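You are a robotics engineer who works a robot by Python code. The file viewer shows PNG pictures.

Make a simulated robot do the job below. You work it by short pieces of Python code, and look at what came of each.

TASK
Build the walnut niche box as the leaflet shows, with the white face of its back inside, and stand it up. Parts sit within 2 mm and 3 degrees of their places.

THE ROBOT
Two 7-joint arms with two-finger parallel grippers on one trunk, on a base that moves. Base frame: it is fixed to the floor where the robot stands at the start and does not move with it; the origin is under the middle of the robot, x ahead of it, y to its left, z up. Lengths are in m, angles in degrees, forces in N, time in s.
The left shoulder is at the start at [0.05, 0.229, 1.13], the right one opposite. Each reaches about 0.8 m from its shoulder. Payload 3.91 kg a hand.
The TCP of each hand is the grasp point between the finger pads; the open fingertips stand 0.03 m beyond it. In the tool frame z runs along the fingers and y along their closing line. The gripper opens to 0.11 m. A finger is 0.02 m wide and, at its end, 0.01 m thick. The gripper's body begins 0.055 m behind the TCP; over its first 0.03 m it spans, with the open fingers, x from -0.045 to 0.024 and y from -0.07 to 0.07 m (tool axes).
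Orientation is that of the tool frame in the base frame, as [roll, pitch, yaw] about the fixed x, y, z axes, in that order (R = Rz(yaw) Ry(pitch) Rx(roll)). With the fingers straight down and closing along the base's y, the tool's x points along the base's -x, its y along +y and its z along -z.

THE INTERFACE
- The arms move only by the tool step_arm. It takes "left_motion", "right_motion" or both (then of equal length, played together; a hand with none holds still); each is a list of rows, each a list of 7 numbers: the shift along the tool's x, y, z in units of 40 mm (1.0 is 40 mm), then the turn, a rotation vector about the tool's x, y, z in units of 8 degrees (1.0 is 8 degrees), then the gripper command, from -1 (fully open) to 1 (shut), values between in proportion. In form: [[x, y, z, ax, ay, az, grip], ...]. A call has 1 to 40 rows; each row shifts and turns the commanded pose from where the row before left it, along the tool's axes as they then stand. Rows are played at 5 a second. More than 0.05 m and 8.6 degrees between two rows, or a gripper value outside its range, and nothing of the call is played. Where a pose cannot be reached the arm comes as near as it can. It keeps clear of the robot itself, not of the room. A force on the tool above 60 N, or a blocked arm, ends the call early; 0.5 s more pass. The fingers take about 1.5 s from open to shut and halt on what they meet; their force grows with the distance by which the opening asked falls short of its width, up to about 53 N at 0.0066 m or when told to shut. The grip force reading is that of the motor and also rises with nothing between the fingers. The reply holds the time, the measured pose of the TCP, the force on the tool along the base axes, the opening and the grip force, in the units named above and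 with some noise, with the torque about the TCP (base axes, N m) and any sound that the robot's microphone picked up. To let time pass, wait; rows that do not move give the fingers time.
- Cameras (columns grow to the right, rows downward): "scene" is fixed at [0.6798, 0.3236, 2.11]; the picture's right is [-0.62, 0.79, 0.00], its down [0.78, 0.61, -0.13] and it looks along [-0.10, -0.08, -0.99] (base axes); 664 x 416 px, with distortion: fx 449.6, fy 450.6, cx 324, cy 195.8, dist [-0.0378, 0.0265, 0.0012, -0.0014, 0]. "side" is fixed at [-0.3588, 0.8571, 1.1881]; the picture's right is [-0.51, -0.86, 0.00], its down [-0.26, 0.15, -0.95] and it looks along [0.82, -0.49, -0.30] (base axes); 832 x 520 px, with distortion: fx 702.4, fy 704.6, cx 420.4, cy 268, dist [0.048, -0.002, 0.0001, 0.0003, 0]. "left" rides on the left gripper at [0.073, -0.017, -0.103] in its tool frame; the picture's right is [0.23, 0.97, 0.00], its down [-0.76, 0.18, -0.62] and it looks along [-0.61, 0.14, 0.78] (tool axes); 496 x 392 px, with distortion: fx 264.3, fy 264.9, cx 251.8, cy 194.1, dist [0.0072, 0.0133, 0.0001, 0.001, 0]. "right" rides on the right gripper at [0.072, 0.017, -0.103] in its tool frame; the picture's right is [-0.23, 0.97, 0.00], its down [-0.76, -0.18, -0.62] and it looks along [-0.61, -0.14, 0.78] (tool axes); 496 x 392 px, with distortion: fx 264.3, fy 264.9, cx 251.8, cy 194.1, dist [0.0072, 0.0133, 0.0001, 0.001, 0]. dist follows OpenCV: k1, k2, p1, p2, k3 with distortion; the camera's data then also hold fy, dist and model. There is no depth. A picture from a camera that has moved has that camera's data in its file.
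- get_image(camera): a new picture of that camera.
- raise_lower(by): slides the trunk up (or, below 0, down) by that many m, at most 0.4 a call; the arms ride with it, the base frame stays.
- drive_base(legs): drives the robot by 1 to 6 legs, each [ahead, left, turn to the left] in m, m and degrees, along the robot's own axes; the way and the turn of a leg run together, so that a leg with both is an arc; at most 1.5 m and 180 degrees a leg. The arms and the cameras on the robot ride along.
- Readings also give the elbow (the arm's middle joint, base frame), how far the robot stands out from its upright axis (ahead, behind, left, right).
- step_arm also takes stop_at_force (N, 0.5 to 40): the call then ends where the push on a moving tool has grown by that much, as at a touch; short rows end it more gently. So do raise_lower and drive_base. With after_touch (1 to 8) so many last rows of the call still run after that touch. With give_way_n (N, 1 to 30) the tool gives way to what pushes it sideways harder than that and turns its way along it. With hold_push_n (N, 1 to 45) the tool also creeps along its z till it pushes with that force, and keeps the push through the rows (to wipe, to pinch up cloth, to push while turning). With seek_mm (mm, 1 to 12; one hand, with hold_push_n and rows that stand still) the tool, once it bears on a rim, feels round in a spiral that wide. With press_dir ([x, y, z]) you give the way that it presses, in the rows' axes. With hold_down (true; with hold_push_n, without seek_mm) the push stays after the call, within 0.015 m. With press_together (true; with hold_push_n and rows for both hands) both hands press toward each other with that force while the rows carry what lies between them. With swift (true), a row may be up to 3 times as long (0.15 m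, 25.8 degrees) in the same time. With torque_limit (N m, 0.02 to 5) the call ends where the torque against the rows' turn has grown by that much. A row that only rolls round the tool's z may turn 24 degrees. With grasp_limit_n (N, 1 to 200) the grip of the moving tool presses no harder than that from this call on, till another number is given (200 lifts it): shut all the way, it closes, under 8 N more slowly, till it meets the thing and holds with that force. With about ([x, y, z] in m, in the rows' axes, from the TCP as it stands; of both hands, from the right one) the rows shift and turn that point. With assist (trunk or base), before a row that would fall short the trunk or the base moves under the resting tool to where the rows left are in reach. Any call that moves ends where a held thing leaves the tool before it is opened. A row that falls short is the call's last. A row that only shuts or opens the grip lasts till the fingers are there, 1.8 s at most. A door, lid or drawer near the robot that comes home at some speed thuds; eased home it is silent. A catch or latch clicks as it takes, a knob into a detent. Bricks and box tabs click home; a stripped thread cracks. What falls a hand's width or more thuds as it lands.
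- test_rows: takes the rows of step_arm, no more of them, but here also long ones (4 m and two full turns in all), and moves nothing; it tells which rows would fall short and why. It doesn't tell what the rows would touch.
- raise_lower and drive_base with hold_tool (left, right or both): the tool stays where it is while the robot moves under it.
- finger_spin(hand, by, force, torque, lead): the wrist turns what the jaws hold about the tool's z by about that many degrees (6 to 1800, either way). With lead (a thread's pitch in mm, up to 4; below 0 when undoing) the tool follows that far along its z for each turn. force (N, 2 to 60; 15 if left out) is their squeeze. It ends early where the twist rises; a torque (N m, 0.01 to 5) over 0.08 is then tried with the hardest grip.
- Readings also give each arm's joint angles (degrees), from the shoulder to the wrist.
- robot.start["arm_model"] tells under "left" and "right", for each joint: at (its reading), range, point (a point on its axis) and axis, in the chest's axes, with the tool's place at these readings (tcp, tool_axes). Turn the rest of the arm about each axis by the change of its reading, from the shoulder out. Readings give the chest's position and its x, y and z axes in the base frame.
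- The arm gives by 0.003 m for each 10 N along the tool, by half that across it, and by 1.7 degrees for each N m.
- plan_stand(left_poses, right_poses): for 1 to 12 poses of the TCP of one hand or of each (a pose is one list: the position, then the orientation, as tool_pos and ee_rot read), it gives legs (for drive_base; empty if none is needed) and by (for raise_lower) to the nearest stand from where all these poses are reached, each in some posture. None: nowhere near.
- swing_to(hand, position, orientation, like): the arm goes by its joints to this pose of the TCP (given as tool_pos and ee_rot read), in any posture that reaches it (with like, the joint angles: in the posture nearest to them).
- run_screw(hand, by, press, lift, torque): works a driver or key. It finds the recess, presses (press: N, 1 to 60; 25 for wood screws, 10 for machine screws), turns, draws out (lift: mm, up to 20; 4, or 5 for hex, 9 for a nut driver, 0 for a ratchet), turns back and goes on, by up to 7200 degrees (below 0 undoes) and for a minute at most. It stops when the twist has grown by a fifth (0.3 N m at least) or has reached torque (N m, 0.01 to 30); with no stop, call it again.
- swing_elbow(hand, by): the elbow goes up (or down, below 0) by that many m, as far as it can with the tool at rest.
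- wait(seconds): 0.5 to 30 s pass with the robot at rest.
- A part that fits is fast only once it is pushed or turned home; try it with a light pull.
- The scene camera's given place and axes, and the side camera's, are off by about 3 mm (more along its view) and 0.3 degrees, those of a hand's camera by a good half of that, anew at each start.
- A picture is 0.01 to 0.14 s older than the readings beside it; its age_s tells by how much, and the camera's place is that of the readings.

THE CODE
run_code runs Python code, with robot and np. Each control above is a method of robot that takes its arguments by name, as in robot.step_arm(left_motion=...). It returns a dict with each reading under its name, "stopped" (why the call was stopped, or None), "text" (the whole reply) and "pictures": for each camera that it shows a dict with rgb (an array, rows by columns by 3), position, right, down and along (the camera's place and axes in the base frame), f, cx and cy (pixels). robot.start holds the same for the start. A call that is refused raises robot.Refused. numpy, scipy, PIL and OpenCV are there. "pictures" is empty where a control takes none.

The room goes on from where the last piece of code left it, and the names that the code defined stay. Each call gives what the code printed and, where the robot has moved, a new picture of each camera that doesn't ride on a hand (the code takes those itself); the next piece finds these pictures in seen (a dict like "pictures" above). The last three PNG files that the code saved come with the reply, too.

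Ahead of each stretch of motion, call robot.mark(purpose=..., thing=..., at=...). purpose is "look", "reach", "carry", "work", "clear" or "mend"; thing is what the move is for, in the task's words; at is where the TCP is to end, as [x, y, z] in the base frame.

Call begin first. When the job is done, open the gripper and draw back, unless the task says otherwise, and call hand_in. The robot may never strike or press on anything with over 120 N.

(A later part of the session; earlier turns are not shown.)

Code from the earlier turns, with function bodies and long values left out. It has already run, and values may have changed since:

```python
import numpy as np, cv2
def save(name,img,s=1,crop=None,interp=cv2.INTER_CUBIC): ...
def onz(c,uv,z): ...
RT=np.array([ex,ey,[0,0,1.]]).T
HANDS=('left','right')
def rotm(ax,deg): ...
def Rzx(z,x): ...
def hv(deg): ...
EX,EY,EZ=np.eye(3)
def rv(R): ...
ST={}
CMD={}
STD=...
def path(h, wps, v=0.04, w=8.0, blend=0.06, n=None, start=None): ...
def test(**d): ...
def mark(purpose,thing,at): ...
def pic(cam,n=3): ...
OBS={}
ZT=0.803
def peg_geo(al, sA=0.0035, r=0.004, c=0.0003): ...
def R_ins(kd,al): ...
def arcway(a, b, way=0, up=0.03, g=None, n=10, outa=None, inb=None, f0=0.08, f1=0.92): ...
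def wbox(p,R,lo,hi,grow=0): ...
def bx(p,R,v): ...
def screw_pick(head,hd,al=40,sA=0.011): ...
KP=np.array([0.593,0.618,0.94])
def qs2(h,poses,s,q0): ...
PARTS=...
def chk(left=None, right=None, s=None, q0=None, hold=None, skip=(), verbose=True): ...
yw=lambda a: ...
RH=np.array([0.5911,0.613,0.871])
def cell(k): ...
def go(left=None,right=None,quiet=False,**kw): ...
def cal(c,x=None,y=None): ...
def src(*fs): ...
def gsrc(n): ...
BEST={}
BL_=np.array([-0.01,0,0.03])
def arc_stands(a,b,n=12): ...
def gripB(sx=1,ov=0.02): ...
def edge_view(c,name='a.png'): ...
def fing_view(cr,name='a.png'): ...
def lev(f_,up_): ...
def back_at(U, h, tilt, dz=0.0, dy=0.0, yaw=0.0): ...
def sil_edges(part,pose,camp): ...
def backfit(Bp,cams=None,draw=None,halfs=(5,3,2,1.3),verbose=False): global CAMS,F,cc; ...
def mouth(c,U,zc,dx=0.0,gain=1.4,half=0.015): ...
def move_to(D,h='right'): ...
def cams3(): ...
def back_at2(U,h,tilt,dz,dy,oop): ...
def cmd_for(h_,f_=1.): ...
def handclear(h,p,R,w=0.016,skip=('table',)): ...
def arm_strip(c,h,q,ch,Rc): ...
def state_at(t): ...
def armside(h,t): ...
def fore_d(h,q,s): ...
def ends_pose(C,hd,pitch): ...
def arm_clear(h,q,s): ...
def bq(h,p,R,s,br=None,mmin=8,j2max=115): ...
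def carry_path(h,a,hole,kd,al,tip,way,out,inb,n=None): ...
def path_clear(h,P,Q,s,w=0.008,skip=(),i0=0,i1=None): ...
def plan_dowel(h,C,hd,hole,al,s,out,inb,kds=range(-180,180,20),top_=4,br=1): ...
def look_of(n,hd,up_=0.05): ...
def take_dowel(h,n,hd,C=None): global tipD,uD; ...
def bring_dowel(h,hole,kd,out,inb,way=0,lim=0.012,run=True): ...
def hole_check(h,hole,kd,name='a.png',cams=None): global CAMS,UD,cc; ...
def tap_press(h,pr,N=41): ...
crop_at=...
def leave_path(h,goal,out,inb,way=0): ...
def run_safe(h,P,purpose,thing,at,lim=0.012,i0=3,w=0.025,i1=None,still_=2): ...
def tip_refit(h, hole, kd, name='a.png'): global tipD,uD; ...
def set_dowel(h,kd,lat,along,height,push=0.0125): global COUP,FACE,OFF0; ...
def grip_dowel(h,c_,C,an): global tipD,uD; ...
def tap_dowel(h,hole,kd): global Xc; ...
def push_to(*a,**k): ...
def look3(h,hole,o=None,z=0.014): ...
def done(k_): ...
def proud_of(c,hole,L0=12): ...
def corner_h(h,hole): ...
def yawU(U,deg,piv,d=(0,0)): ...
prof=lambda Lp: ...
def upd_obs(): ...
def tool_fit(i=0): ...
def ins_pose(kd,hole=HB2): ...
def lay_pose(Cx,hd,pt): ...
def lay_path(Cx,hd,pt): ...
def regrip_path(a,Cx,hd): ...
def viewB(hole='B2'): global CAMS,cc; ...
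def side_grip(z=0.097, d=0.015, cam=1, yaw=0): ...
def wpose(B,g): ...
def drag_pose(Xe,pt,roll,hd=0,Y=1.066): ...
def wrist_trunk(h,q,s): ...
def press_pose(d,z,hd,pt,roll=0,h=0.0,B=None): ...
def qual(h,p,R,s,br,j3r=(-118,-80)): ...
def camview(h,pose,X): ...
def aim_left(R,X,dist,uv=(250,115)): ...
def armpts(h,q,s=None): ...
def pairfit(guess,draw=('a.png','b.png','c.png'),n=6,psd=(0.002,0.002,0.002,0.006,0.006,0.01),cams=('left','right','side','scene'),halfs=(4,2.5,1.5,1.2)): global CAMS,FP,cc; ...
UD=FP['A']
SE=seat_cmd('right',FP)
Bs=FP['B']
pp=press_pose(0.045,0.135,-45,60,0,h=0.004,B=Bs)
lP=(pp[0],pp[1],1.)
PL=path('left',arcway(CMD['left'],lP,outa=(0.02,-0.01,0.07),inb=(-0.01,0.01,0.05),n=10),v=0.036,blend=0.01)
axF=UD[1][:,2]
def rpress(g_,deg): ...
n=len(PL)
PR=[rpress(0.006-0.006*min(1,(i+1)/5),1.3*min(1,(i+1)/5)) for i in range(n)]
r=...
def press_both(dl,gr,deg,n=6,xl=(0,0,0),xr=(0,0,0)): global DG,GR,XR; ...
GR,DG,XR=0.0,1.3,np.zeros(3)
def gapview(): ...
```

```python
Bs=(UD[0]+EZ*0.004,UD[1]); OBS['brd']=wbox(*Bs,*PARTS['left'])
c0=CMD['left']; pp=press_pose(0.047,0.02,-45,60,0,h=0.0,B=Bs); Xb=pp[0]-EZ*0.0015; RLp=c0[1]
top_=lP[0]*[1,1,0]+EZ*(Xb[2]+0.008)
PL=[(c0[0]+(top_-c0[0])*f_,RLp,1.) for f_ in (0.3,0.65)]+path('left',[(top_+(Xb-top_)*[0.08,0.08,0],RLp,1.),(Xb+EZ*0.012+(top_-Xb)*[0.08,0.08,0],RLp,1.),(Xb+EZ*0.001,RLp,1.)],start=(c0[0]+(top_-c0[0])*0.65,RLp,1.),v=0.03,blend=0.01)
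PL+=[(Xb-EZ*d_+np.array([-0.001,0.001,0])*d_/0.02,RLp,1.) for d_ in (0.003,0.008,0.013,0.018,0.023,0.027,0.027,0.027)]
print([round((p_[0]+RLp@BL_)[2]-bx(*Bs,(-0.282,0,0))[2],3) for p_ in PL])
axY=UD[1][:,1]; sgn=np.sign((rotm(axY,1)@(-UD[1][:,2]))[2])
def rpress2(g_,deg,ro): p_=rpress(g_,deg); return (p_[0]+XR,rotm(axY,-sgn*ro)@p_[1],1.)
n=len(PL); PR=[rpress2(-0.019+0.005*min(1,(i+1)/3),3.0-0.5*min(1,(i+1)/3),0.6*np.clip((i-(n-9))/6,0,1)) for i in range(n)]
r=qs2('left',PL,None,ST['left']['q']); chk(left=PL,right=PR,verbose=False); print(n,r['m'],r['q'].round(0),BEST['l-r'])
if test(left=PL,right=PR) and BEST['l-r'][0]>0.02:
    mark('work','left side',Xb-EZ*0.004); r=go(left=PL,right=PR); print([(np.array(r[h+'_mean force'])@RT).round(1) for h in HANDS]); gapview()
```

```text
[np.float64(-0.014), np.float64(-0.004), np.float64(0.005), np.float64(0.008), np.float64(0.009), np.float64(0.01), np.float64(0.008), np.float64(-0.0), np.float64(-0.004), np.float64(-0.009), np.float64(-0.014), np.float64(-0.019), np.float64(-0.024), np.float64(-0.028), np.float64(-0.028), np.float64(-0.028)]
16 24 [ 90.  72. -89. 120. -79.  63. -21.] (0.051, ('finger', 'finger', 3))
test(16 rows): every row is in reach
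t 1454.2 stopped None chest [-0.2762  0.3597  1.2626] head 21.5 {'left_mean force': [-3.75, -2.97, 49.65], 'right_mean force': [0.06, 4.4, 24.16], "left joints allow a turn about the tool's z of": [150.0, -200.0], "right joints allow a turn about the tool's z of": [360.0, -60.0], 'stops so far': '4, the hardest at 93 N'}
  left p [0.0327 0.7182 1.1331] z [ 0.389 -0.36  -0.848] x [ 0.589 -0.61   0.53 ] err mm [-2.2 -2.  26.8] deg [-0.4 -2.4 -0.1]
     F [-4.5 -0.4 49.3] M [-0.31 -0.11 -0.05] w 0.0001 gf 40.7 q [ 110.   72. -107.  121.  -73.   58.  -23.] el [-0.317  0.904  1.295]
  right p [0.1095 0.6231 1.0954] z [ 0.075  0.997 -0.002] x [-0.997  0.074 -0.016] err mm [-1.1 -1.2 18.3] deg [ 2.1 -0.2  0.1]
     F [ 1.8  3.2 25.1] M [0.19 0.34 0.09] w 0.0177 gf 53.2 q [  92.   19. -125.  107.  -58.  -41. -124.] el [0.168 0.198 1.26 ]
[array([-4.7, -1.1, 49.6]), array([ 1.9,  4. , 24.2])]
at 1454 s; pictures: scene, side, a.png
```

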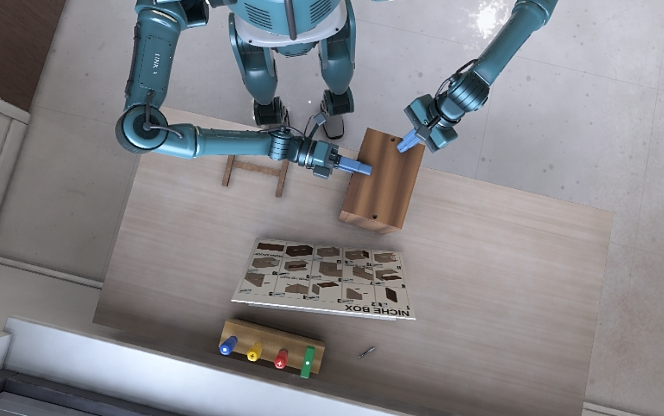

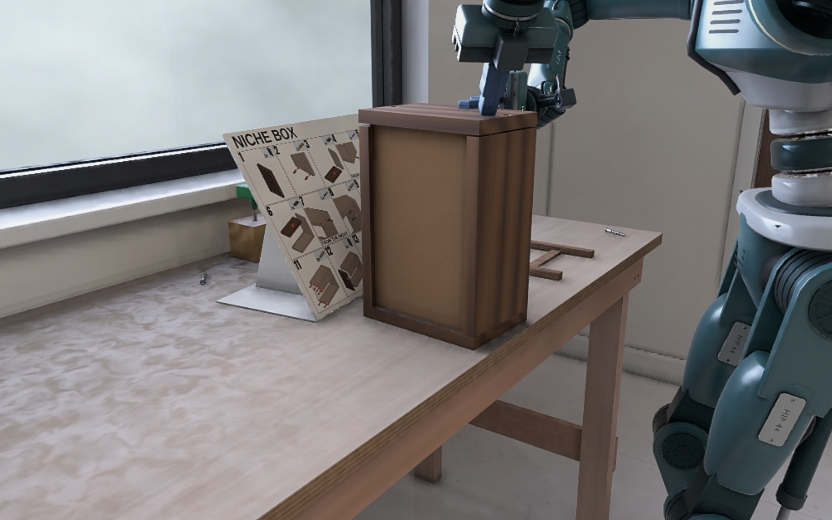

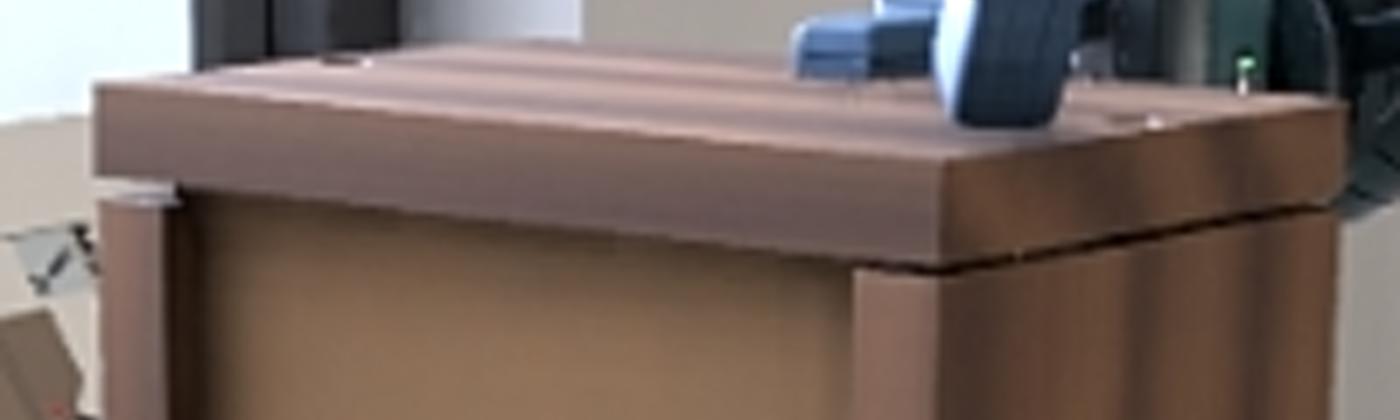

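```python
c0=CMD['left']; n=5; PL=[];PR=[]
for f_ in np.linspace(0,1,n+1)[1:]:
    PL.append((c0[0]+f_*np.array([-0.002,-0.0005,-0.001]),c0[1],1.)); p_=rpress2(-0.014-0.0095*f_,2.5+0.8*f_,0.6+0.9*f_); PR.append((p_[0]+f_*np.array([0.001,0.0015,0]),p_[1],1.))
r=go(left=PL+[PL[-1]]*2,right=PR+[PR[-1]]*2); print([(np.array(r[h+'_mean force'])@RT).round(1) for h in HANDS]); gapview()
```

```text
t 1455.7 stopped None chest [-0.2761  0.3604  1.2618] head 21.5 {'left_mean force': [-1.17, 2.95, 50.06], 'right_mean force': [2.11, -1.12, 43.24], "left joints allow a turn about the tool's z of": [150.0, -190.0], "right joints allow a turn about the tool's z of": [360.0, -60.0], 'stops so far': '4, the hardest at 93 N'}
  left p [0.0323 0.7179 1.1329] z [ 0.398 -0.353 -0.846] x [ 0.586 -0.612  0.531] err mm [-0.6 -1.7 27.6] deg [-0. -3.  0.]
     F [ 0.5  3.  50.5] M [-0.11 -0.27 -0.07] w 0.0001 gf 40.2 q [ 110.   73. -107.  121.  -74.   58.  -22.] el [-0.315  0.903  1.297]
  right p [0.1093 0.623  1.095 ] z [0.078 0.997 0.005] x [-0.997  0.078 -0.019] err mm [-2.3 -2.7 27.4] deg [ 3.4  0.4 -0.1]
     F [ 1.3 -2.  43.9] M [0.26 0.9  0.21] w 0.0177 gf 52.6 q [  92.   19. -125.  106.  -59.  -41. -124.] el [0.166 0.195 1.257]
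[array([ 0.2,  3.2, 50.1]), array([ 1.4, -1.9, 43.2])]
at 1456 s; pictures: scene, side, a.png
```

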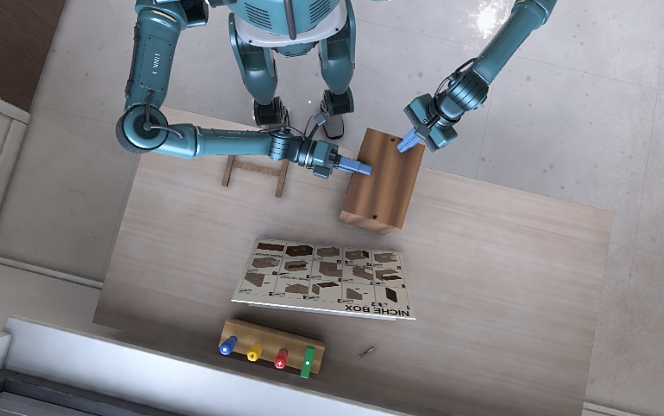

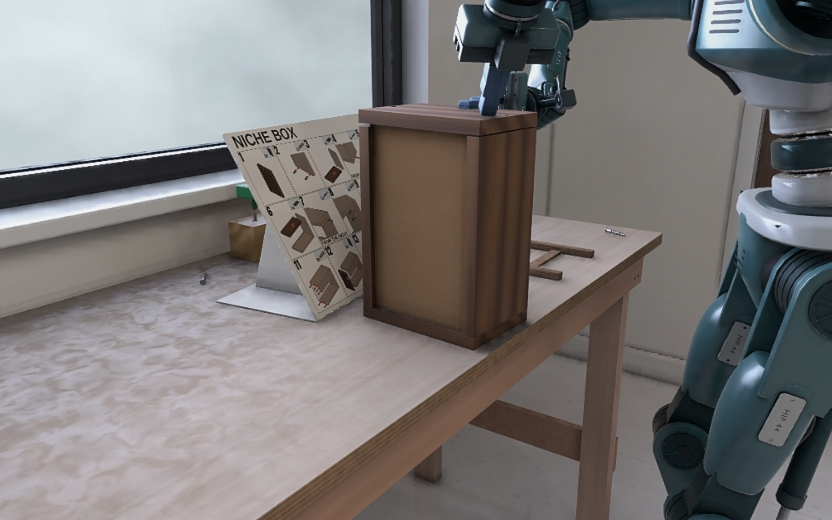

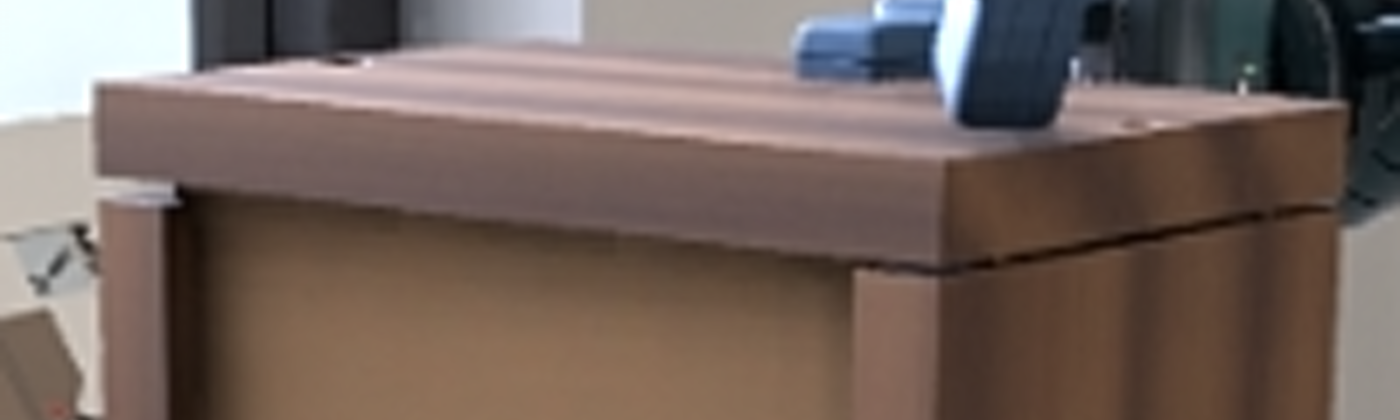

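```python
XR=XR+np.array([0.001,0.001,0])
Bs=(UD[0]+EZ*0.0038,UD[1]); c0=CMD['left']; pp=press_pose(0.088,0.184,-45,60,0,h=0.0,B=Bs); Xt=pp[0]-EZ*0.0015
top_=(Xb*[1,1,0])+EZ*(Xt[2]+0.006); mid_=(c0[0]+(top_-c0[0])*0.65,RLp,1.)
PL=[(c0[0]+(top_-c0[0])*0.3,RLp,1.),mid_]+path('left',[(top_+(Xt-top_)*[0.05,0.05,0],RLp,1.),(Xt+EZ*0.012+(top_-Xt)*[0.06,0.06,0],RLp,1.),(Xt+EZ*0.001,RLp,1.)],start=mid_,v=0.035,blend=0.01)
PL+=[(Xt-EZ*d_+np.array([-0.0015,0.0015,0])*d_/0.02,RLp,1.) for d_ in (0.003,0.009,0.015,0.021,0.027,0.031,0.033,0.033,0.033)]
print([round((p_[0]+RLp@BL_)[2]-bx(*Bs,(-0.282,0,0))[2],3) for p_ in PL])
n=len(PL); PR=[]
for i in range(n):
    a_=min(1,(i+1)/3); b_=np.clip((i-(n-10))/7,0,1); PR.append(rpress2(-0.0235+0.012*a_-0.009*b_,3.3-1.1*a_+0.8*b_,1.5-1.3*a_-0.9*b_))
r=qs2('left',PL,None,ST['left']['q']); chk(left=PL,right=PR,verbose=False); print(n,r['m'],r['q'].round(0),BEST['l-r'])
if test(left=PL,right=PR) and BEST['l-r'][0]>0.02:
    mark('work','left side',Xt-EZ*0.004); r=go(left=PL,right=PR); print([(np.array(r[h+'_mean force'])@RT).round(1) for h in HANDS]); gapview()
```

```text
[np.float64(-0.019), np.float64(-0.007), np.float64(0.003), np.float64(0.006), np.float64(0.007), np.float64(0.008), np.float64(0.009), np.float64(0.009), np.float64(-0.0), np.float64(-0.004), np.float64(-0.01), np.float64(-0.016), np.float64(-0.022), np.float64(-0.028), np.float64(-0.032), np.float64(-0.034), np.float64(-0.034), np.float64(-0.034)]
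18 24 [ 89.  40. -89.  89. -80.  62. -20.] (0.032, ('finger', 'finger', 5))
test(18 rows): every row is in reach
t 1459.4 stopped None chest [-0.2772  0.3603  1.2605] head 21.5 {'left_mean force': [0.08, -0.39, 46.53], 'right_mean force': [2.0, -1.05, 35.88], "left joints allow a turn about the tool's z of": [150.0, -220.0], "right joints allow a turn about the tool's z of": [360.0, -60.0], 'stops so far': '4, the hardest at 93 N'}
  left p [0.1933 0.6648 1.1312] z [ 0.398 -0.366 -0.841] x [ 0.582 -0.608  0.54 ] err mm [-1.  -3.3 31. ] deg [-0.7 -3.1 -0.2]
     F [-0.3  0.7 46.8] M [-0.28 -0.31 -0.04] w 0.0001 gf 41.0 q [ 104.   40. -106.   91.  -69.   52.  -22.] el [-0.152  0.857  1.315]
  right p [0.1082 0.6228 1.0917] z [0.076 0.997 0.002] x [-0.997  0.076 -0.003] err mm [-3.4 -2.5 21.1] deg [ 2.8 -0.8 -0.1]
     F [ 1.3 -2.  36.1] M [0.13 0.15 0.17] w 0.0177 gf 52.7 q [  91.   20. -124.  106.  -59.  -40. -123.] el [0.169 0.198 1.253]
[array([-0.1, -0.4, 46.5]), array([ 1.4, -1.8, 35.9])]
at 1459 s; pictures: scene, side, a.png
```

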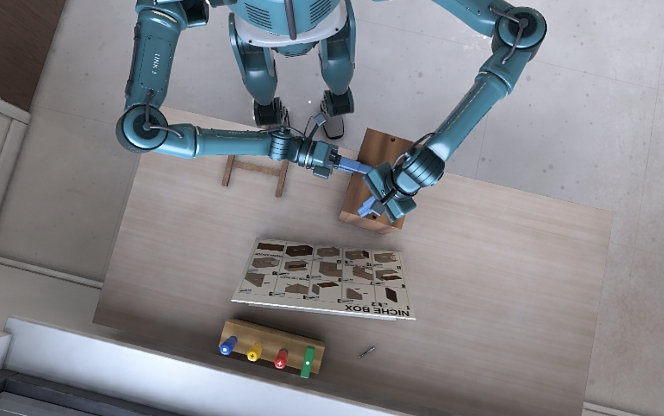

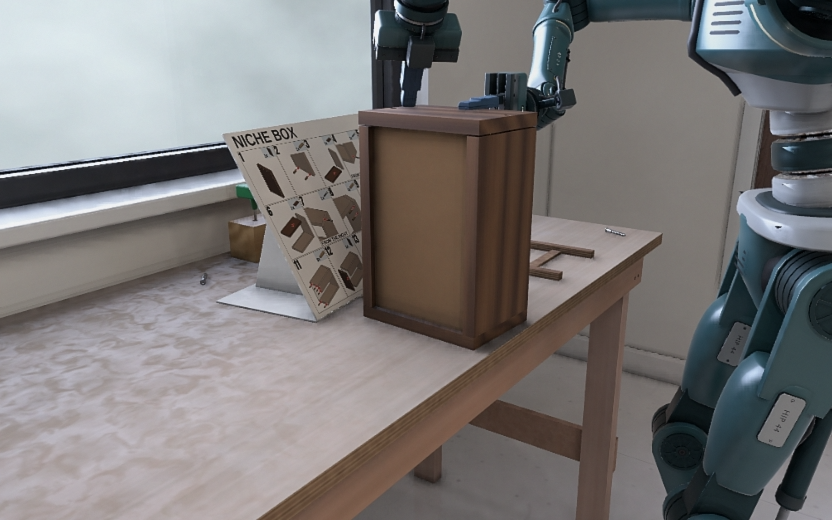

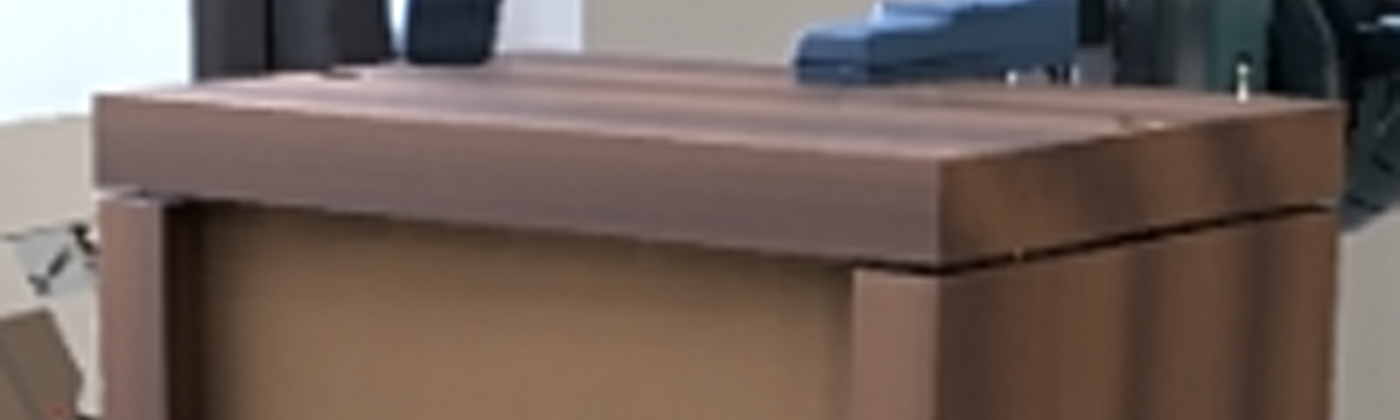

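```python
c0=CMD['left']; n=5; PL=[];PR=[]
for f_ in np.linspace(0,1,n+1)[1:]:
    PL.append((c0[0]+f_*np.array([-0.0003,0.0003,-0.0055]),c0[1],1.)); PR.append(rpress2(-0.0205-0.0052*f_,3.0+0.3*f_,-0.7-1.0*f_))
r=go(left=PL+[PL[-1]]*2,right=PR+[PR[-1]]*2); print([(np.array(r[h+'_mean force'])@RT).round(1) for h in HANDS]); gapview()
```

```text
t 1460.9 stopped None chest [-0.2781  0.3601  1.2616] head 21.5 {'left_mean force': [-0.16, -1.43, 53.99], 'right_mean force': [4.08, 0.41, 40.64], "left joints allow a turn about the tool's z of": [150.0, -220.0], "right joints allow a turn about the tool's z of": [360.0, -60.0], 'stops so far': '4, the hardest at 93 N'}
  left p [0.1932 0.6642 1.1311] z [ 0.405 -0.37  -0.836] x [ 0.578 -0.605  0.548] err mm [-0.8 -4.2 36.4] deg [-1.  -3.5 -0.2]
     F [-1.7 -0.6 54.2] M [-0.34 -0.31 -0.05] w 0.0001 gf 40.7 q [ 104.   40. -105.   91.  -69.   52.  -23.] el [-0.151  0.862  1.317]
  right p [0.1083 0.6227 1.0914] z [0.076 0.997 0.003] x [-0.997  0.076  0.   ] err mm [-3.3 -2.5 26. ] deg [ 3.1 -1.7 -0.1]
     F [ 3.6 -1.5 41.4] M [0.35 0.05 0.64] w 0.0177 gf 53.2 q [  91.   20. -124.  106.  -59.  -40. -123.] el [0.17  0.198 1.253]
[array([-0.7, -1.2, 54. ]), array([ 3.9, -1.3, 40.6])]
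at 1461 s; pictures: scene, side, a.png
```

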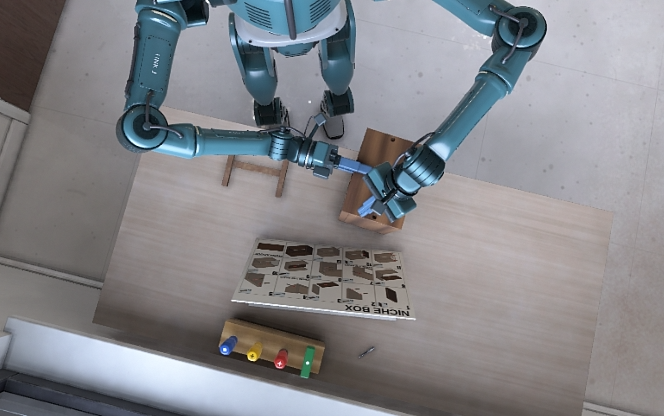

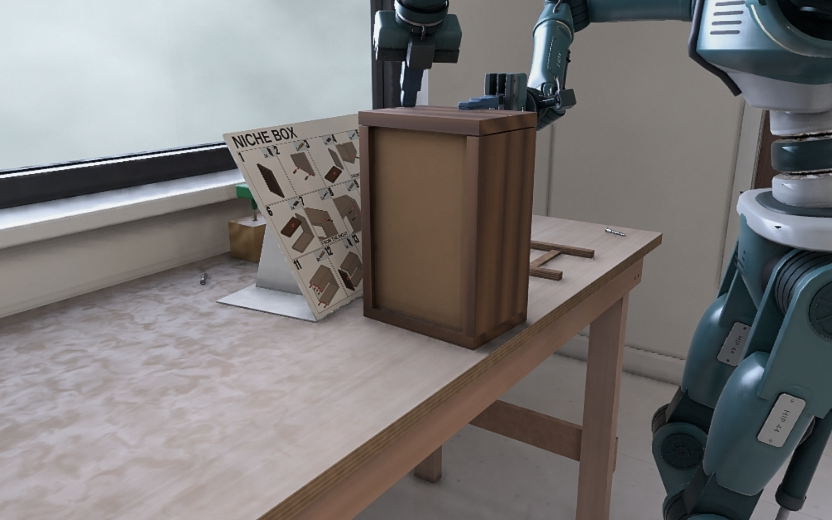

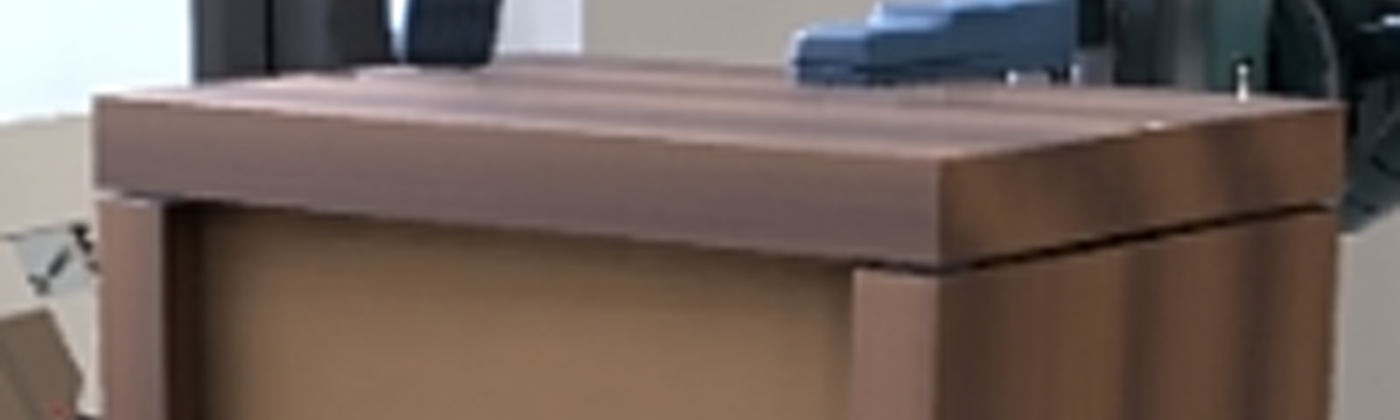

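```python
c0=CMD['left']; Xb2=Xb-EZ*0.0025+np.array([-0.001,0.001,0])
top_=(Xt*[1,1,0])+EZ*(Xb2[2]+0.007); mid_=(c0[0]+(top_-c0[0])*0.65,RLp,1.)
PL=[(c0[0]+(top_-c0[0])*0.3,RLp,1.),mid_]+path('left',[(top_+(Xb2-top_)*[0.05,0.05,0],RLp,1.),(Xb2+EZ*0.011+(top_-Xb2)*[0.06,0.06,0],RLp,1.),(Xb2+EZ*0.001,RLp,1.)],start=mid_,v=0.035,blend=0.01)
PL+=[(Xb2-EZ*d_+np.array([-0.002,0.0005,0])*d_/0.02,RLp,1.) for d_ in (0.003,0.009,0.015,0.020,0.024,0.026,0.027,0.027,0.027)]
print([round((p_[0]+RLp@BL_)[2]-bx(*UD,(-0.2835,0,0))[2],3) for p_ in PL])
n=len(PL); PR=[]
for i in range(n):
    a_=min(1,(i+1)/3); b_=np.clip((i-(n-10))/7,0,1); PR.append(rpress2(-0.0257+0.012*a_-0.0105*b_,3.3-1.0*a_+0.95*b_,-1.7+1.5*a_+1.3*b_))
r=qs2('left',PL,None,ST['left']['q']); chk(left=PL,right=PR,verbose=False); print(n,r['m'],r['q'].round(0),BEST['l-r'])
if test(left=PL,right=PR) and BEST['l-r'][0]>0.02:
    mark('work','left side',Xb2-EZ*0.001); r=go(left=PL,right=PR); print([(np.array(r[h+'_mean force'])@RT).round(1) for h in HANDS]); gapview()
```

```text
[np.float64(-0.025), np.float64(-0.01), np.float64(0.003), np.float64(0.006), np.float64(0.007), np.float64(0.008), np.float64(0.009), np.float64(0.009), np.float64(-0.0), np.float64(-0.004), np.float64(-0.01), np.float64(-0.016), np.float64(-0.021), np.float64(-0.025), np.float64(-0.027), np.float64(-0.028), np.float64(-0.028), np.float64(-0.028)]
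18 25 [ 88.  72. -88. 119. -79.  63. -21.] (0.031, ('finger', 'finger', 4))
test(18 rows): every row is in reach
t 1464.6 stopped None chest [-0.2748  0.3596  1.2628] head 21.5 {'left_mean force': [-0.42, -1.73, 50.12], 'right_mean force': [0.0, 1.12, 39.27], "left joints allow a turn about the tool's z of": [150.0, -200.0], "right joints allow a turn about the tool's z of": [360.0, -60.0], 'stops so far': '4, the hardest at 93 N'}
  left p [0.0316 0.7196 1.1297] z [ 0.397 -0.359 -0.845] x [ 0.584 -0.611  0.534] err mm [-1.  -0.9 25.9] deg [-0.3 -3.  -0.1]
     F [-1.2 -0.4 50.8] M [-0.31 -0.26 -0.01] w 0.0001 gf 41.0 q [ 109.   73. -106.  121.  -74.   58.  -23.] el [-0.318  0.905  1.292]
  right p [0.1102 0.6224 1.0917] z [0.078 0.997 0.002] x [-0.997  0.078 -0.012] err mm [-1.5 -2.8 24.8] deg [ 3.1  0.4 -0.1]
     F [ 0.3  0.9 39.8] M [0.29 0.82 0.11] w 0.0177 gf 53.3 q [  92.   19. -126.  106.  -59.  -41. -123.] el [0.169 0.199 1.256]
[array([-1.1, -1.4, 50.1]), array([ 0.5,  1. , 39.3])]
at 1465 s; pictures: scene, side, a.png
```

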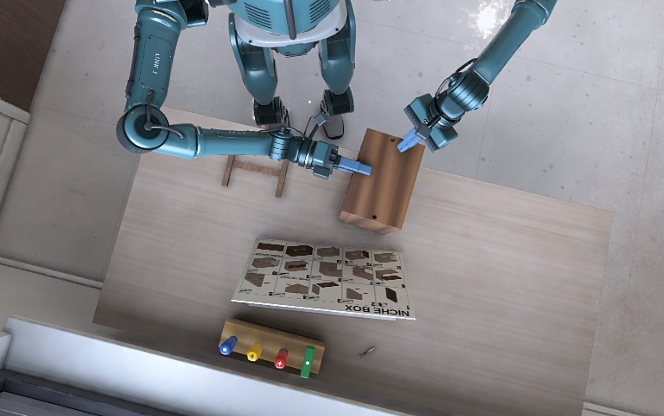

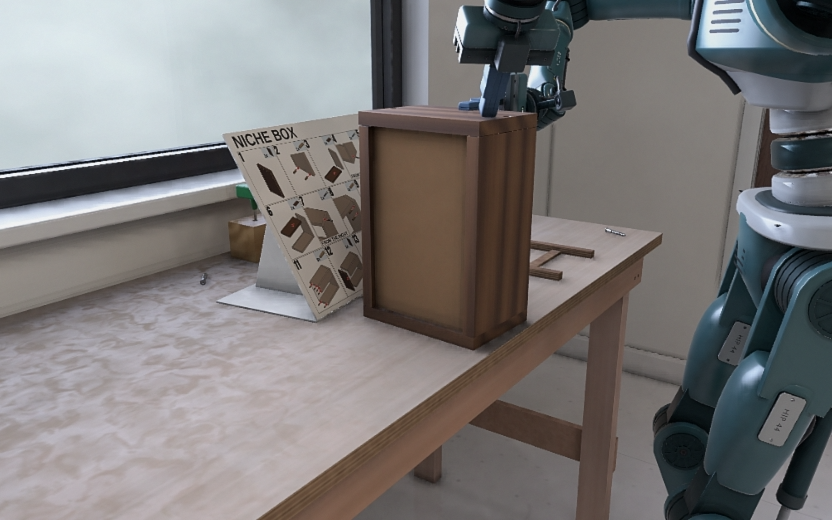

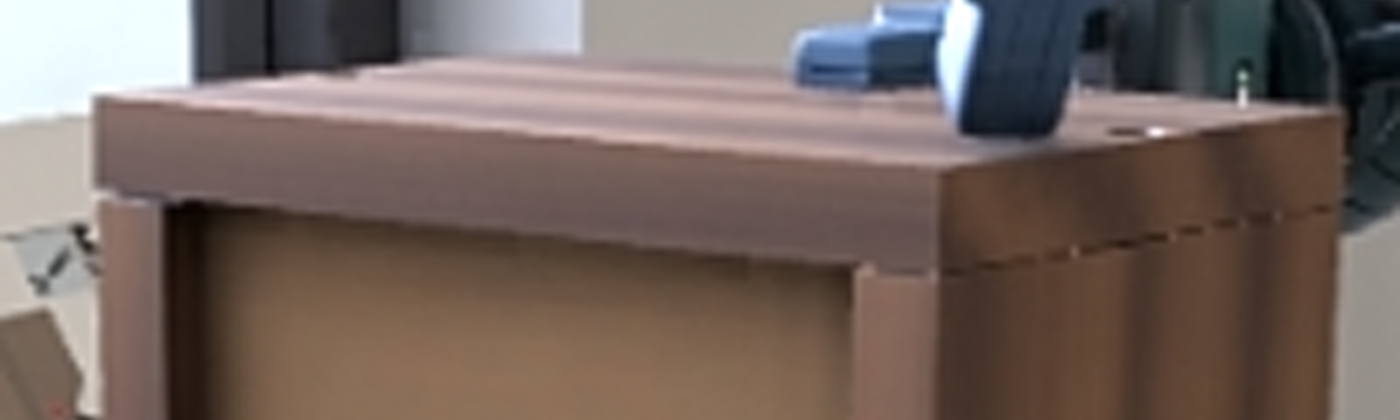

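```python
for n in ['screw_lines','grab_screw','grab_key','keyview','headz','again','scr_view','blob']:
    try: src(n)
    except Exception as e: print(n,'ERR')
for n in ['R_pick','R_ins','peg_geo','pick_pose','fit_held','fit_lying','offs','find_hole']:
    try: print(gsrc(n)[:1200])
    except Exception as e: print(n,'ERR')
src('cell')
```

```text
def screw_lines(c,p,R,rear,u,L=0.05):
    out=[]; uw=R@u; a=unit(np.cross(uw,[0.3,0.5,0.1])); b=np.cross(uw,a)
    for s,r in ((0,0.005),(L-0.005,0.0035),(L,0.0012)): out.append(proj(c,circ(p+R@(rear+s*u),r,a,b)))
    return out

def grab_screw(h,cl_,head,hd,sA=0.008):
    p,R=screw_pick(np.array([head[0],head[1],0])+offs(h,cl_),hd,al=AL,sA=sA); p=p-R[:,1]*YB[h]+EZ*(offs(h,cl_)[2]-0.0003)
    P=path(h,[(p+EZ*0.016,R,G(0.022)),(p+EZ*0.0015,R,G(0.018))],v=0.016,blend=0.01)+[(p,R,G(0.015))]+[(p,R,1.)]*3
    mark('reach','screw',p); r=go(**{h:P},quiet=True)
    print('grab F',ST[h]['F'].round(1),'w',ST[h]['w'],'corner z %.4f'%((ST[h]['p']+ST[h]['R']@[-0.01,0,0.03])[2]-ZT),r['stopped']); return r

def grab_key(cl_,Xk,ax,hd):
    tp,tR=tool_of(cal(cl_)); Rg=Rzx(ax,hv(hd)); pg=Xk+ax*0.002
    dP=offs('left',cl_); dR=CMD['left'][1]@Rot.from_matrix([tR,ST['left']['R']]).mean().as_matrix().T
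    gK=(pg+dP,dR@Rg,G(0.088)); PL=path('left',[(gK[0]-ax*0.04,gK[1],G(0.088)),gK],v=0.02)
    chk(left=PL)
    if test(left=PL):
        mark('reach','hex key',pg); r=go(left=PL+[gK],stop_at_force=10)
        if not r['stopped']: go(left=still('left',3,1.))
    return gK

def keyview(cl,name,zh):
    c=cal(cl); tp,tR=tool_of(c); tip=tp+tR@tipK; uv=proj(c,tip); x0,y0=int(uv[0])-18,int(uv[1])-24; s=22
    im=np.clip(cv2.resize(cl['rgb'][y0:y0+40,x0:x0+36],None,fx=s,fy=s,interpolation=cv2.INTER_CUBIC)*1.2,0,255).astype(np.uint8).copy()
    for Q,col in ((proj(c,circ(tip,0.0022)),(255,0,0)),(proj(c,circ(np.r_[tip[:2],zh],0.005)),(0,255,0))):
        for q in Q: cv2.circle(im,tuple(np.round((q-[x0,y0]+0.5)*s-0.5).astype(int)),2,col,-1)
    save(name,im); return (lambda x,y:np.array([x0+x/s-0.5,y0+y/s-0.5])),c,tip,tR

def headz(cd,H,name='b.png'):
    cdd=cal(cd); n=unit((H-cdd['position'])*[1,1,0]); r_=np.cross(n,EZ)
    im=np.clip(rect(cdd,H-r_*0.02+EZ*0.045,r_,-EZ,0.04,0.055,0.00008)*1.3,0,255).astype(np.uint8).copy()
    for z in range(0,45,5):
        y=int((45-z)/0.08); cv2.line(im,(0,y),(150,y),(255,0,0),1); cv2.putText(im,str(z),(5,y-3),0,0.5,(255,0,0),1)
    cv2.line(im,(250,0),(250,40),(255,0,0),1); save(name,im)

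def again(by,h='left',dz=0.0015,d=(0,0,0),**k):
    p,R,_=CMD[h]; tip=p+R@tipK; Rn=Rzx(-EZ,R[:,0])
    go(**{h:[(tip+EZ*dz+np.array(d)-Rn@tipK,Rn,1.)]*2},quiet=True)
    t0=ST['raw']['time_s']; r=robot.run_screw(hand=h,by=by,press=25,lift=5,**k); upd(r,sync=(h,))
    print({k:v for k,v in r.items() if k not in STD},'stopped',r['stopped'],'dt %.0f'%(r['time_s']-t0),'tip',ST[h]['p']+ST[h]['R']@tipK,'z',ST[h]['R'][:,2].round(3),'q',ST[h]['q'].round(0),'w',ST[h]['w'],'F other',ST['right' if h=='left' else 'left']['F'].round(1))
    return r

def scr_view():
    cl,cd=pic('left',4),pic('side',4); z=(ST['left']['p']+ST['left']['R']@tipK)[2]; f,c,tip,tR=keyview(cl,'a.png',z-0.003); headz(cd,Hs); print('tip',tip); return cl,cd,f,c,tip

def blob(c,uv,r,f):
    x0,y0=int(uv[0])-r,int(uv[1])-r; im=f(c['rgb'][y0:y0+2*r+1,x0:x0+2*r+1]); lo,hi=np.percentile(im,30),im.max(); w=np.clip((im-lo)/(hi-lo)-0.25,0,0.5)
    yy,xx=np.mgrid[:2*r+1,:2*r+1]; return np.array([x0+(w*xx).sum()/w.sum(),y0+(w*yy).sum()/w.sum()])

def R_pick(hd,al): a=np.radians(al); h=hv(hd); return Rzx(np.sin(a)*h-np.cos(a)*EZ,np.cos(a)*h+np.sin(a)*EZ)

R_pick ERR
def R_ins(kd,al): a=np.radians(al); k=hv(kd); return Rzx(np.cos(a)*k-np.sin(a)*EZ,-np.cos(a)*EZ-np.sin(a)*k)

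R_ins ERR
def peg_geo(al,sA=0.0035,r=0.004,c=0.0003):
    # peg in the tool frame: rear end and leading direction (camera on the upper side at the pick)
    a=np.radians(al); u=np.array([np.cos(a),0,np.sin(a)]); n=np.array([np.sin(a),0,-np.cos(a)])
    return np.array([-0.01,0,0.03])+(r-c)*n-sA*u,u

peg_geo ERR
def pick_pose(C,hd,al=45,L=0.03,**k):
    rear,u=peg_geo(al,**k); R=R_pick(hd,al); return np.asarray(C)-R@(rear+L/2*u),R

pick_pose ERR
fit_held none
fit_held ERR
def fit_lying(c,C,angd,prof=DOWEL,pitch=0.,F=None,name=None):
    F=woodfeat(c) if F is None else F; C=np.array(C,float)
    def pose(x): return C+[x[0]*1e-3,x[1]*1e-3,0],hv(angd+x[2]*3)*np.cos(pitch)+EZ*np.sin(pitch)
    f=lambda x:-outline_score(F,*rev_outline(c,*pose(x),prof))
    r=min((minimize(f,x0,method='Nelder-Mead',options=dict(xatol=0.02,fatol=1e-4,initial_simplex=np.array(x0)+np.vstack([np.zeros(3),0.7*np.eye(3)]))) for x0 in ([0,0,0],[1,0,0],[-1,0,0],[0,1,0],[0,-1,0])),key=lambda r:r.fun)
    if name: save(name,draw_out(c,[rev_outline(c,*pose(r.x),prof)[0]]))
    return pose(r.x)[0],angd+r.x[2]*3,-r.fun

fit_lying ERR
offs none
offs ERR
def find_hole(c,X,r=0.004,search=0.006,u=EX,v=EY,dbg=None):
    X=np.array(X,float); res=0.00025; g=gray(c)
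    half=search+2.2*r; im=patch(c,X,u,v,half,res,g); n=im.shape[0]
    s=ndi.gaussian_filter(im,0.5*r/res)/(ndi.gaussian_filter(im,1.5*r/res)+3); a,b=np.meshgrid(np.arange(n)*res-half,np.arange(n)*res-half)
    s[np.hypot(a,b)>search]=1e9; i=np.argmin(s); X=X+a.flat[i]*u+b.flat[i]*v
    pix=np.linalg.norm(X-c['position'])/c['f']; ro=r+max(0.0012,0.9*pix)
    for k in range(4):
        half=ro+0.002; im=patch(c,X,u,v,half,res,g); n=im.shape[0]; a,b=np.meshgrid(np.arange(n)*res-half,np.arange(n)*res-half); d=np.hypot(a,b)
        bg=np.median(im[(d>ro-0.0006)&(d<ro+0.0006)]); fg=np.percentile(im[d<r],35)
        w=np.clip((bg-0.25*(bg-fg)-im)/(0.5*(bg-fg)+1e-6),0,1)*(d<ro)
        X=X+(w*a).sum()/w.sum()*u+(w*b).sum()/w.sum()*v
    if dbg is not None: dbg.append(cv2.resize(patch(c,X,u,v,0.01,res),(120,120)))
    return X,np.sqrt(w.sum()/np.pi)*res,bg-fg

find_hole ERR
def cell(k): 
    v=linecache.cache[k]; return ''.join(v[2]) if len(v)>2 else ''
at 1465 s; pictures: none, as the robot has not moved
```

```python
import linecache
ks=[k for k in linecache.cache if k.startswith('code') and any(w in cell(k) for w in ('grab_screw','tipS','rearS'))]
ks.sort(key=lambda k:int(k[4:])); print(ks)
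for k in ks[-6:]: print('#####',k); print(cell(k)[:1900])
```

```text
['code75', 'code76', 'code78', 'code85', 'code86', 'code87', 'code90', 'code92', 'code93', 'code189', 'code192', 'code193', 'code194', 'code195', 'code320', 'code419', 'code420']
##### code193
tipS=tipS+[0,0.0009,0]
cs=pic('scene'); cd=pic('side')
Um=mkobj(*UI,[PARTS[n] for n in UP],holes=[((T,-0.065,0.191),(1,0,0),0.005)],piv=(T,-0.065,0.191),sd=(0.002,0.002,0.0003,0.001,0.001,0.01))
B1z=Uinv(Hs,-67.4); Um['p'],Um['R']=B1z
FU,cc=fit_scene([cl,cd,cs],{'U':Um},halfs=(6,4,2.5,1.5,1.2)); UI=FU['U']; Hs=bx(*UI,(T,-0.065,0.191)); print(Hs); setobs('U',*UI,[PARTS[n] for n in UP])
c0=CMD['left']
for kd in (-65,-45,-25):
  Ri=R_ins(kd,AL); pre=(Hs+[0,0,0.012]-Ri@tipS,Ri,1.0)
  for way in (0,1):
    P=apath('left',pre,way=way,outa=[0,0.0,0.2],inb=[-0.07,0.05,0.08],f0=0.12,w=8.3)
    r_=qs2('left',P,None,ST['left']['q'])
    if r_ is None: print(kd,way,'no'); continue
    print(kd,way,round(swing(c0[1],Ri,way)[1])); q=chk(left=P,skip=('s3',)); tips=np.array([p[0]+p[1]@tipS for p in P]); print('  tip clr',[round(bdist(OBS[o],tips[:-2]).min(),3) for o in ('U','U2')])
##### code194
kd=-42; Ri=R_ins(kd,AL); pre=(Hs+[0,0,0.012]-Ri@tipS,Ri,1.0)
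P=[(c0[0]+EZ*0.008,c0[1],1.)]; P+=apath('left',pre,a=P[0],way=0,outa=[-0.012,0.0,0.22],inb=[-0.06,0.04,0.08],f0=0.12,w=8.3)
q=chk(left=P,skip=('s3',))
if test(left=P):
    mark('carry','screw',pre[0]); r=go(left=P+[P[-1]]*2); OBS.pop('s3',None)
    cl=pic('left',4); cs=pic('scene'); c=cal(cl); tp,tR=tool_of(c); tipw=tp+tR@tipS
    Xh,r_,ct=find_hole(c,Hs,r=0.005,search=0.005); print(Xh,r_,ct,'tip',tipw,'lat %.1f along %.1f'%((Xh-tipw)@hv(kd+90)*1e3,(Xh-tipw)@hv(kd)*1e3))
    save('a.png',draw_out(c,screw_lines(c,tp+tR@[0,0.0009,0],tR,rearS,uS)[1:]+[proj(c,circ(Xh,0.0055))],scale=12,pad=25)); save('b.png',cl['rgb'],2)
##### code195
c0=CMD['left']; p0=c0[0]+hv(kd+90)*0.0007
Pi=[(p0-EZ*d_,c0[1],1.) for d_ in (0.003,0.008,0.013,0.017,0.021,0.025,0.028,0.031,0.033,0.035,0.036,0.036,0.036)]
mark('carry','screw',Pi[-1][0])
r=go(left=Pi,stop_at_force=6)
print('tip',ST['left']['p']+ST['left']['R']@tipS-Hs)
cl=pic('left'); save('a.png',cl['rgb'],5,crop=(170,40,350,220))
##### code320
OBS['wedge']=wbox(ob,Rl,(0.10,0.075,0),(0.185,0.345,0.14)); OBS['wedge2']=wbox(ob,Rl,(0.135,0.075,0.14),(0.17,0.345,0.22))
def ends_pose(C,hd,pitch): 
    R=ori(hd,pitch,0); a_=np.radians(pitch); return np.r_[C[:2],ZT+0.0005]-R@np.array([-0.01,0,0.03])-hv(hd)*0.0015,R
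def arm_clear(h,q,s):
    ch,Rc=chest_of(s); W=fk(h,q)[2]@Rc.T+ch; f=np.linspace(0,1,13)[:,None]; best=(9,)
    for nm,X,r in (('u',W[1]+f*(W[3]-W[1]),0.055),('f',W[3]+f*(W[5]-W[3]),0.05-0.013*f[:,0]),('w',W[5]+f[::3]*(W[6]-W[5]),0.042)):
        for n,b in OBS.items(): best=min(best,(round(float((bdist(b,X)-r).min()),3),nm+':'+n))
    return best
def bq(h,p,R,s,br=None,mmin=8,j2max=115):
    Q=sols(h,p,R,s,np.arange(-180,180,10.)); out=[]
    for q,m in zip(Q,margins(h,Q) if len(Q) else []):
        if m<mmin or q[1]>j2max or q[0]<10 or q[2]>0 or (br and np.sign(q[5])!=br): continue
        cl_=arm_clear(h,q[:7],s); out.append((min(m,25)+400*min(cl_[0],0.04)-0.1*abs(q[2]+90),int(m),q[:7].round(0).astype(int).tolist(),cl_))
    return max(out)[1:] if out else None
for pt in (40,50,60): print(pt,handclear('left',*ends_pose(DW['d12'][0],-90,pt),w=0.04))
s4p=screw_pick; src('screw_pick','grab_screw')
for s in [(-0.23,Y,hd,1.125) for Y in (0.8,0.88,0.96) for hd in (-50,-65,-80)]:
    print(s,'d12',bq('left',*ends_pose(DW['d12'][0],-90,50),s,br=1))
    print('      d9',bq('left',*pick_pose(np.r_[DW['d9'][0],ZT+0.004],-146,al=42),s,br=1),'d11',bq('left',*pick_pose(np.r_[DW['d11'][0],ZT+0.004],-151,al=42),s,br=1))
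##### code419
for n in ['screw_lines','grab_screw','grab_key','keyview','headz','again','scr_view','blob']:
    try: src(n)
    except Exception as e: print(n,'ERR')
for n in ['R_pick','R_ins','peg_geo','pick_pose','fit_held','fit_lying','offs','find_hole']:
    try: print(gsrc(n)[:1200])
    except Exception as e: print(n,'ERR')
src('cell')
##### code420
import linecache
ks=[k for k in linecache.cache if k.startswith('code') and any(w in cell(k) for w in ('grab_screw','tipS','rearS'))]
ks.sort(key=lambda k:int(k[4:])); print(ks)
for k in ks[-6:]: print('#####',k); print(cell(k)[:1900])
at 1465 s; pictures: none, as the robot has not moved
```

```python
HS={'b':(-0.282,-0.076,0.009),'t':(-0.282,-0.065,0.191)}
cs=cal(pic('scene',6)); h2=onz(cs,(167,139),ZT+0.005); t2=onz(cs,(175,127),ZT+0.002); print(h2,t2)
save('a.png',crop_at(cs,np.array([0.076,0.066,ZT]),20,600))
head2=np.array([0.100,0.058]); hd2=162
rS,uS_=peg_geo(28,sA=0.008,r=0.0046,c=0.0); tS=rS+0.05*uS_
for br in (1,-1):
    print('pick',br,bq('right',*screw_pick(head2,hd2,al=28,sA=0.008),None,br=br),qual('right',*screw_pick(head2,hd2,al=28,sA=0.008),None,br))
    for k_ in 'bt':
        for kd_ in (30,60,90,120):
            Ri=R_ins(kd_,28); p=bx(*UD,HS[k_])-EZ*0.01-Ri@tS; print('   ',k_,kd_,qual('right',p,Ri,None,br),handclear('right',p-EZ*0.012,Ri,0.02))
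```

```text
[0.0933 0.0624 0.8053] [0.052  0.0746 0.8023]
pick 1 (36, [55, 80, -103, 95, -76, 62, -136], (0.108, 'w:s2')) None
    b 30 (3, 4, [88, -19, -96, 99, -151, 105, -75]) (-0.002, 'brd')
    b 60 (10, 16, [100, -3, -104, 115, -152, 71, -80]) (-0.002, 'brd')
    b 90 (20, 26, [87, 14, -95, 113, -141, 37, -124]) (-0.002, 'brd')
    b 120 (25, 30, [93, 14, -101, 94, -45, 25, 131]) (-0.002, 'brd')
    t 30 (14, 19, [95, -2, -102, 89, -148, 77, -83]) (-0.002, 'brd')
    t 60 (16, 16, [93, 14, -101, 97, -148, 44, -105]) (-0.002, 'brd')
    t 90 (7, 14, [90, 20, -98, 84, -77, 21, 167]) (-0.002, 'brd')
    t 120 (30, 31, [89, 7, -98, 48, -24, 59, 100]) (-0.002, 'brd')
pick -1 (44, [55, 80, -103, 95, 104, -62, 44], (0.108, 'w:s2')) None
    b 30 (3, 4, [79, -19, -91, 99, 19, -109, 96]) (-0.002, 'brd')
    b 60 (20, 23, [95, -2, -101, 115, 26, -73, 95]) (-0.002, 'brd')
    b 90 (30, 31, [92, 14, -100, 113, 37, -34, 62]) (-0.002, 'brd')
    b 120 (24, 37, [89, 15, -96, 94, 126, -29, -43]) (-0.002, 'brd')
    t 30 (21, 22, [91, -1, -98, 89, 28, -79, 93]) (-0.002, 'brd')
    t 60 (36, 38, [93, 14, -101, 97, 32, -44, 75]) (-0.002, 'brd')
    t 90 (20, 29, [90, 20, -98, 84, 103, -21, -13]) (-0.002, 'brd')
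    t 120 (18, 28, [84, 8, -87, 48, 143, -61, -75]) (-0.002, 'brd')
at 1465 s; pictures: a.png
```

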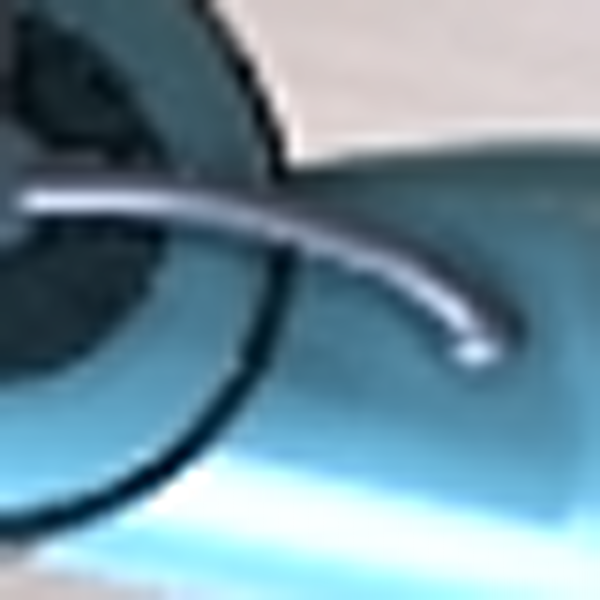

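```python
OBS['brd']=wbox(*UD,*PARTS['left'])
for k_ in list(OBS):
    if k_[0]=='p' and k_[1] in 'BTR': del OBS[k_]
print(KP,RH)
OBS['scrB']=wbox(*UD,np.array(HS['b'])+[-0.031,-0.005,-0.005],np.array(HS['b'])+[0,0.005,0.005])
head4=np.array([0.5384,0.7894]); hd4=-44.4
for s in [(-0.232,0.575,-68,1.27),(-0.232,0.62,-68,1.27),(-0.232,0.66,-75,1.27),(-0.232,0.62,-55,1.27)]:
    print(s,'key',[bq('left',KP,Rzx(-EZ,hv(h_)),s) for h_ in (-90,)])
    for al in (28,40,50):
        print('  al',al,'pick',bq('left',*screw_pick(head4,hd4,al=al,sA=0.008),s,br=1),handclear('left',*screw_pick(head4,hd4,al=al,sA=0.008),0.025,skip=('table','s4')))
        r_,u__=peg_geo(al,sA=0.008,r=0.0046,c=0.0); t_=r_+0.05*u__
        print('     ins',[(kd_,(lambda b:b and (b[0],b[1][5],b[1][6],b[2][0]))(bq('left',bx(*UD,HS['t'])-EZ*0.015-R_ins(kd_,al)@t_,R_ins(kd_,al),s))) for kd_ in (-170,-150,-130,-110,-90)])
```

```text
[0.593 0.618 0.94 ] [0.5911 0.613  0.871 ]
(-0.232, 0.575, -68, 1.27) key [(12, [56, 72, -84, 14, 114, -74, 97], (0.049, 'w:drivers'))]
  al 28 pick (15, [15, 77, -131, 32, 71, 51, -105], (-0.044, 'f:leaflet')) (0.01, 'wedge')
     ins [(-170, None), (-150, None), (-130, None), (-110, None), (-90, None)]
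  al 40 pick None (0.01, 'wedge')
     ins [(-170, None), (-150, None), (-130, None), (-110, None), (-90, None)]
  al 50 pick None (0.011, 'wedge')
     ins [(-170, None), (-150, None), (-130, None), (-110, None), (-90, None)]
(-0.232, 0.62, -68, 1.27) key [None]
  al 28 pick (21, [28, 83, -126, 44, 56, 40, -106], (-0.039, 'f:leaflet')) (0.01, 'wedge')
     ins [(-170, None), (-150, None), (-130, None), (-110, None), (-90, None)]
  al 40 pick (21, [19, 80, -126, 44, 85, 49, -125], (-0.033, 'f:leaflet')) (0.01, 'wedge')
     ins [(-170, None), (-150, None), (-130, None), (-110, None), (-90, None)]
  al 50 pick (19, [11, 74, -128, 40, 103, 60, -132], (-0.018, 'f:leaflet')) (0.011, 'wedge')
     ins [(-170, None), (-150, None), (-130, None), (-110, None), (-90, None)]
(-0.232, 0.66, -75, 1.27) key [(14, [57, 74, -95, 16, 124, -72, 102], (0.049, 'w:drivers'))]
  al 28 pick (23, [16, 84, -123, 47, 70, 42, -111], (-0.036, 'f:leaflet')) (0.01, 'wedge')
     ins [(-170, None), (-150, None), (-130, None), (-110, None), (-90, None)]
  al 40 pick (21, [10, 80, -126, 48, 96, 53, -128], (-0.038, 'f:leaflet')) (0.01, 'wedge')
     ins [(-170, None), (-150, None), (-130, None), (-110, None), (-90, None)]
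  al 50 pick None (0.011, 'wedge')
     ins [(-170, None), (-150, None), (-130, None), (-110, None), (-90, None)]
(-0.232, 0.62, -55, 1.27) key [None]
  al 28 pick (42, [20, 78, -72, 45, -19, 30, -68], (-0.022, 'f:leaflet')) (0.01, 'wedge')
     ins [(-170, (15, 100, 48, 0.091)), (-150, None), (-130, None), (-110, None), (-90, None)]
  al 40 pick (45, [15, 79, -78, 47, 27, 28, -107], (0.002, 'f:leaflet')) (0.01, 'wedge')
     ins [(-170, (18, 96, 57, 0.091)), (-150, None), (-130, None), (-110, None), (-90, None)]
  al 50 pick (41, [18, 77, -90, 45, 59, 38, -130], (0.016, 'f:leaflet')) (0.011, 'wedge')
     ins [(-170, (18, -96, -114, 0.091)), (-150, None), (-130, None), (-110, None), (-90, None)]
at 1465 s; pictures: none, as the robot has not moved
```

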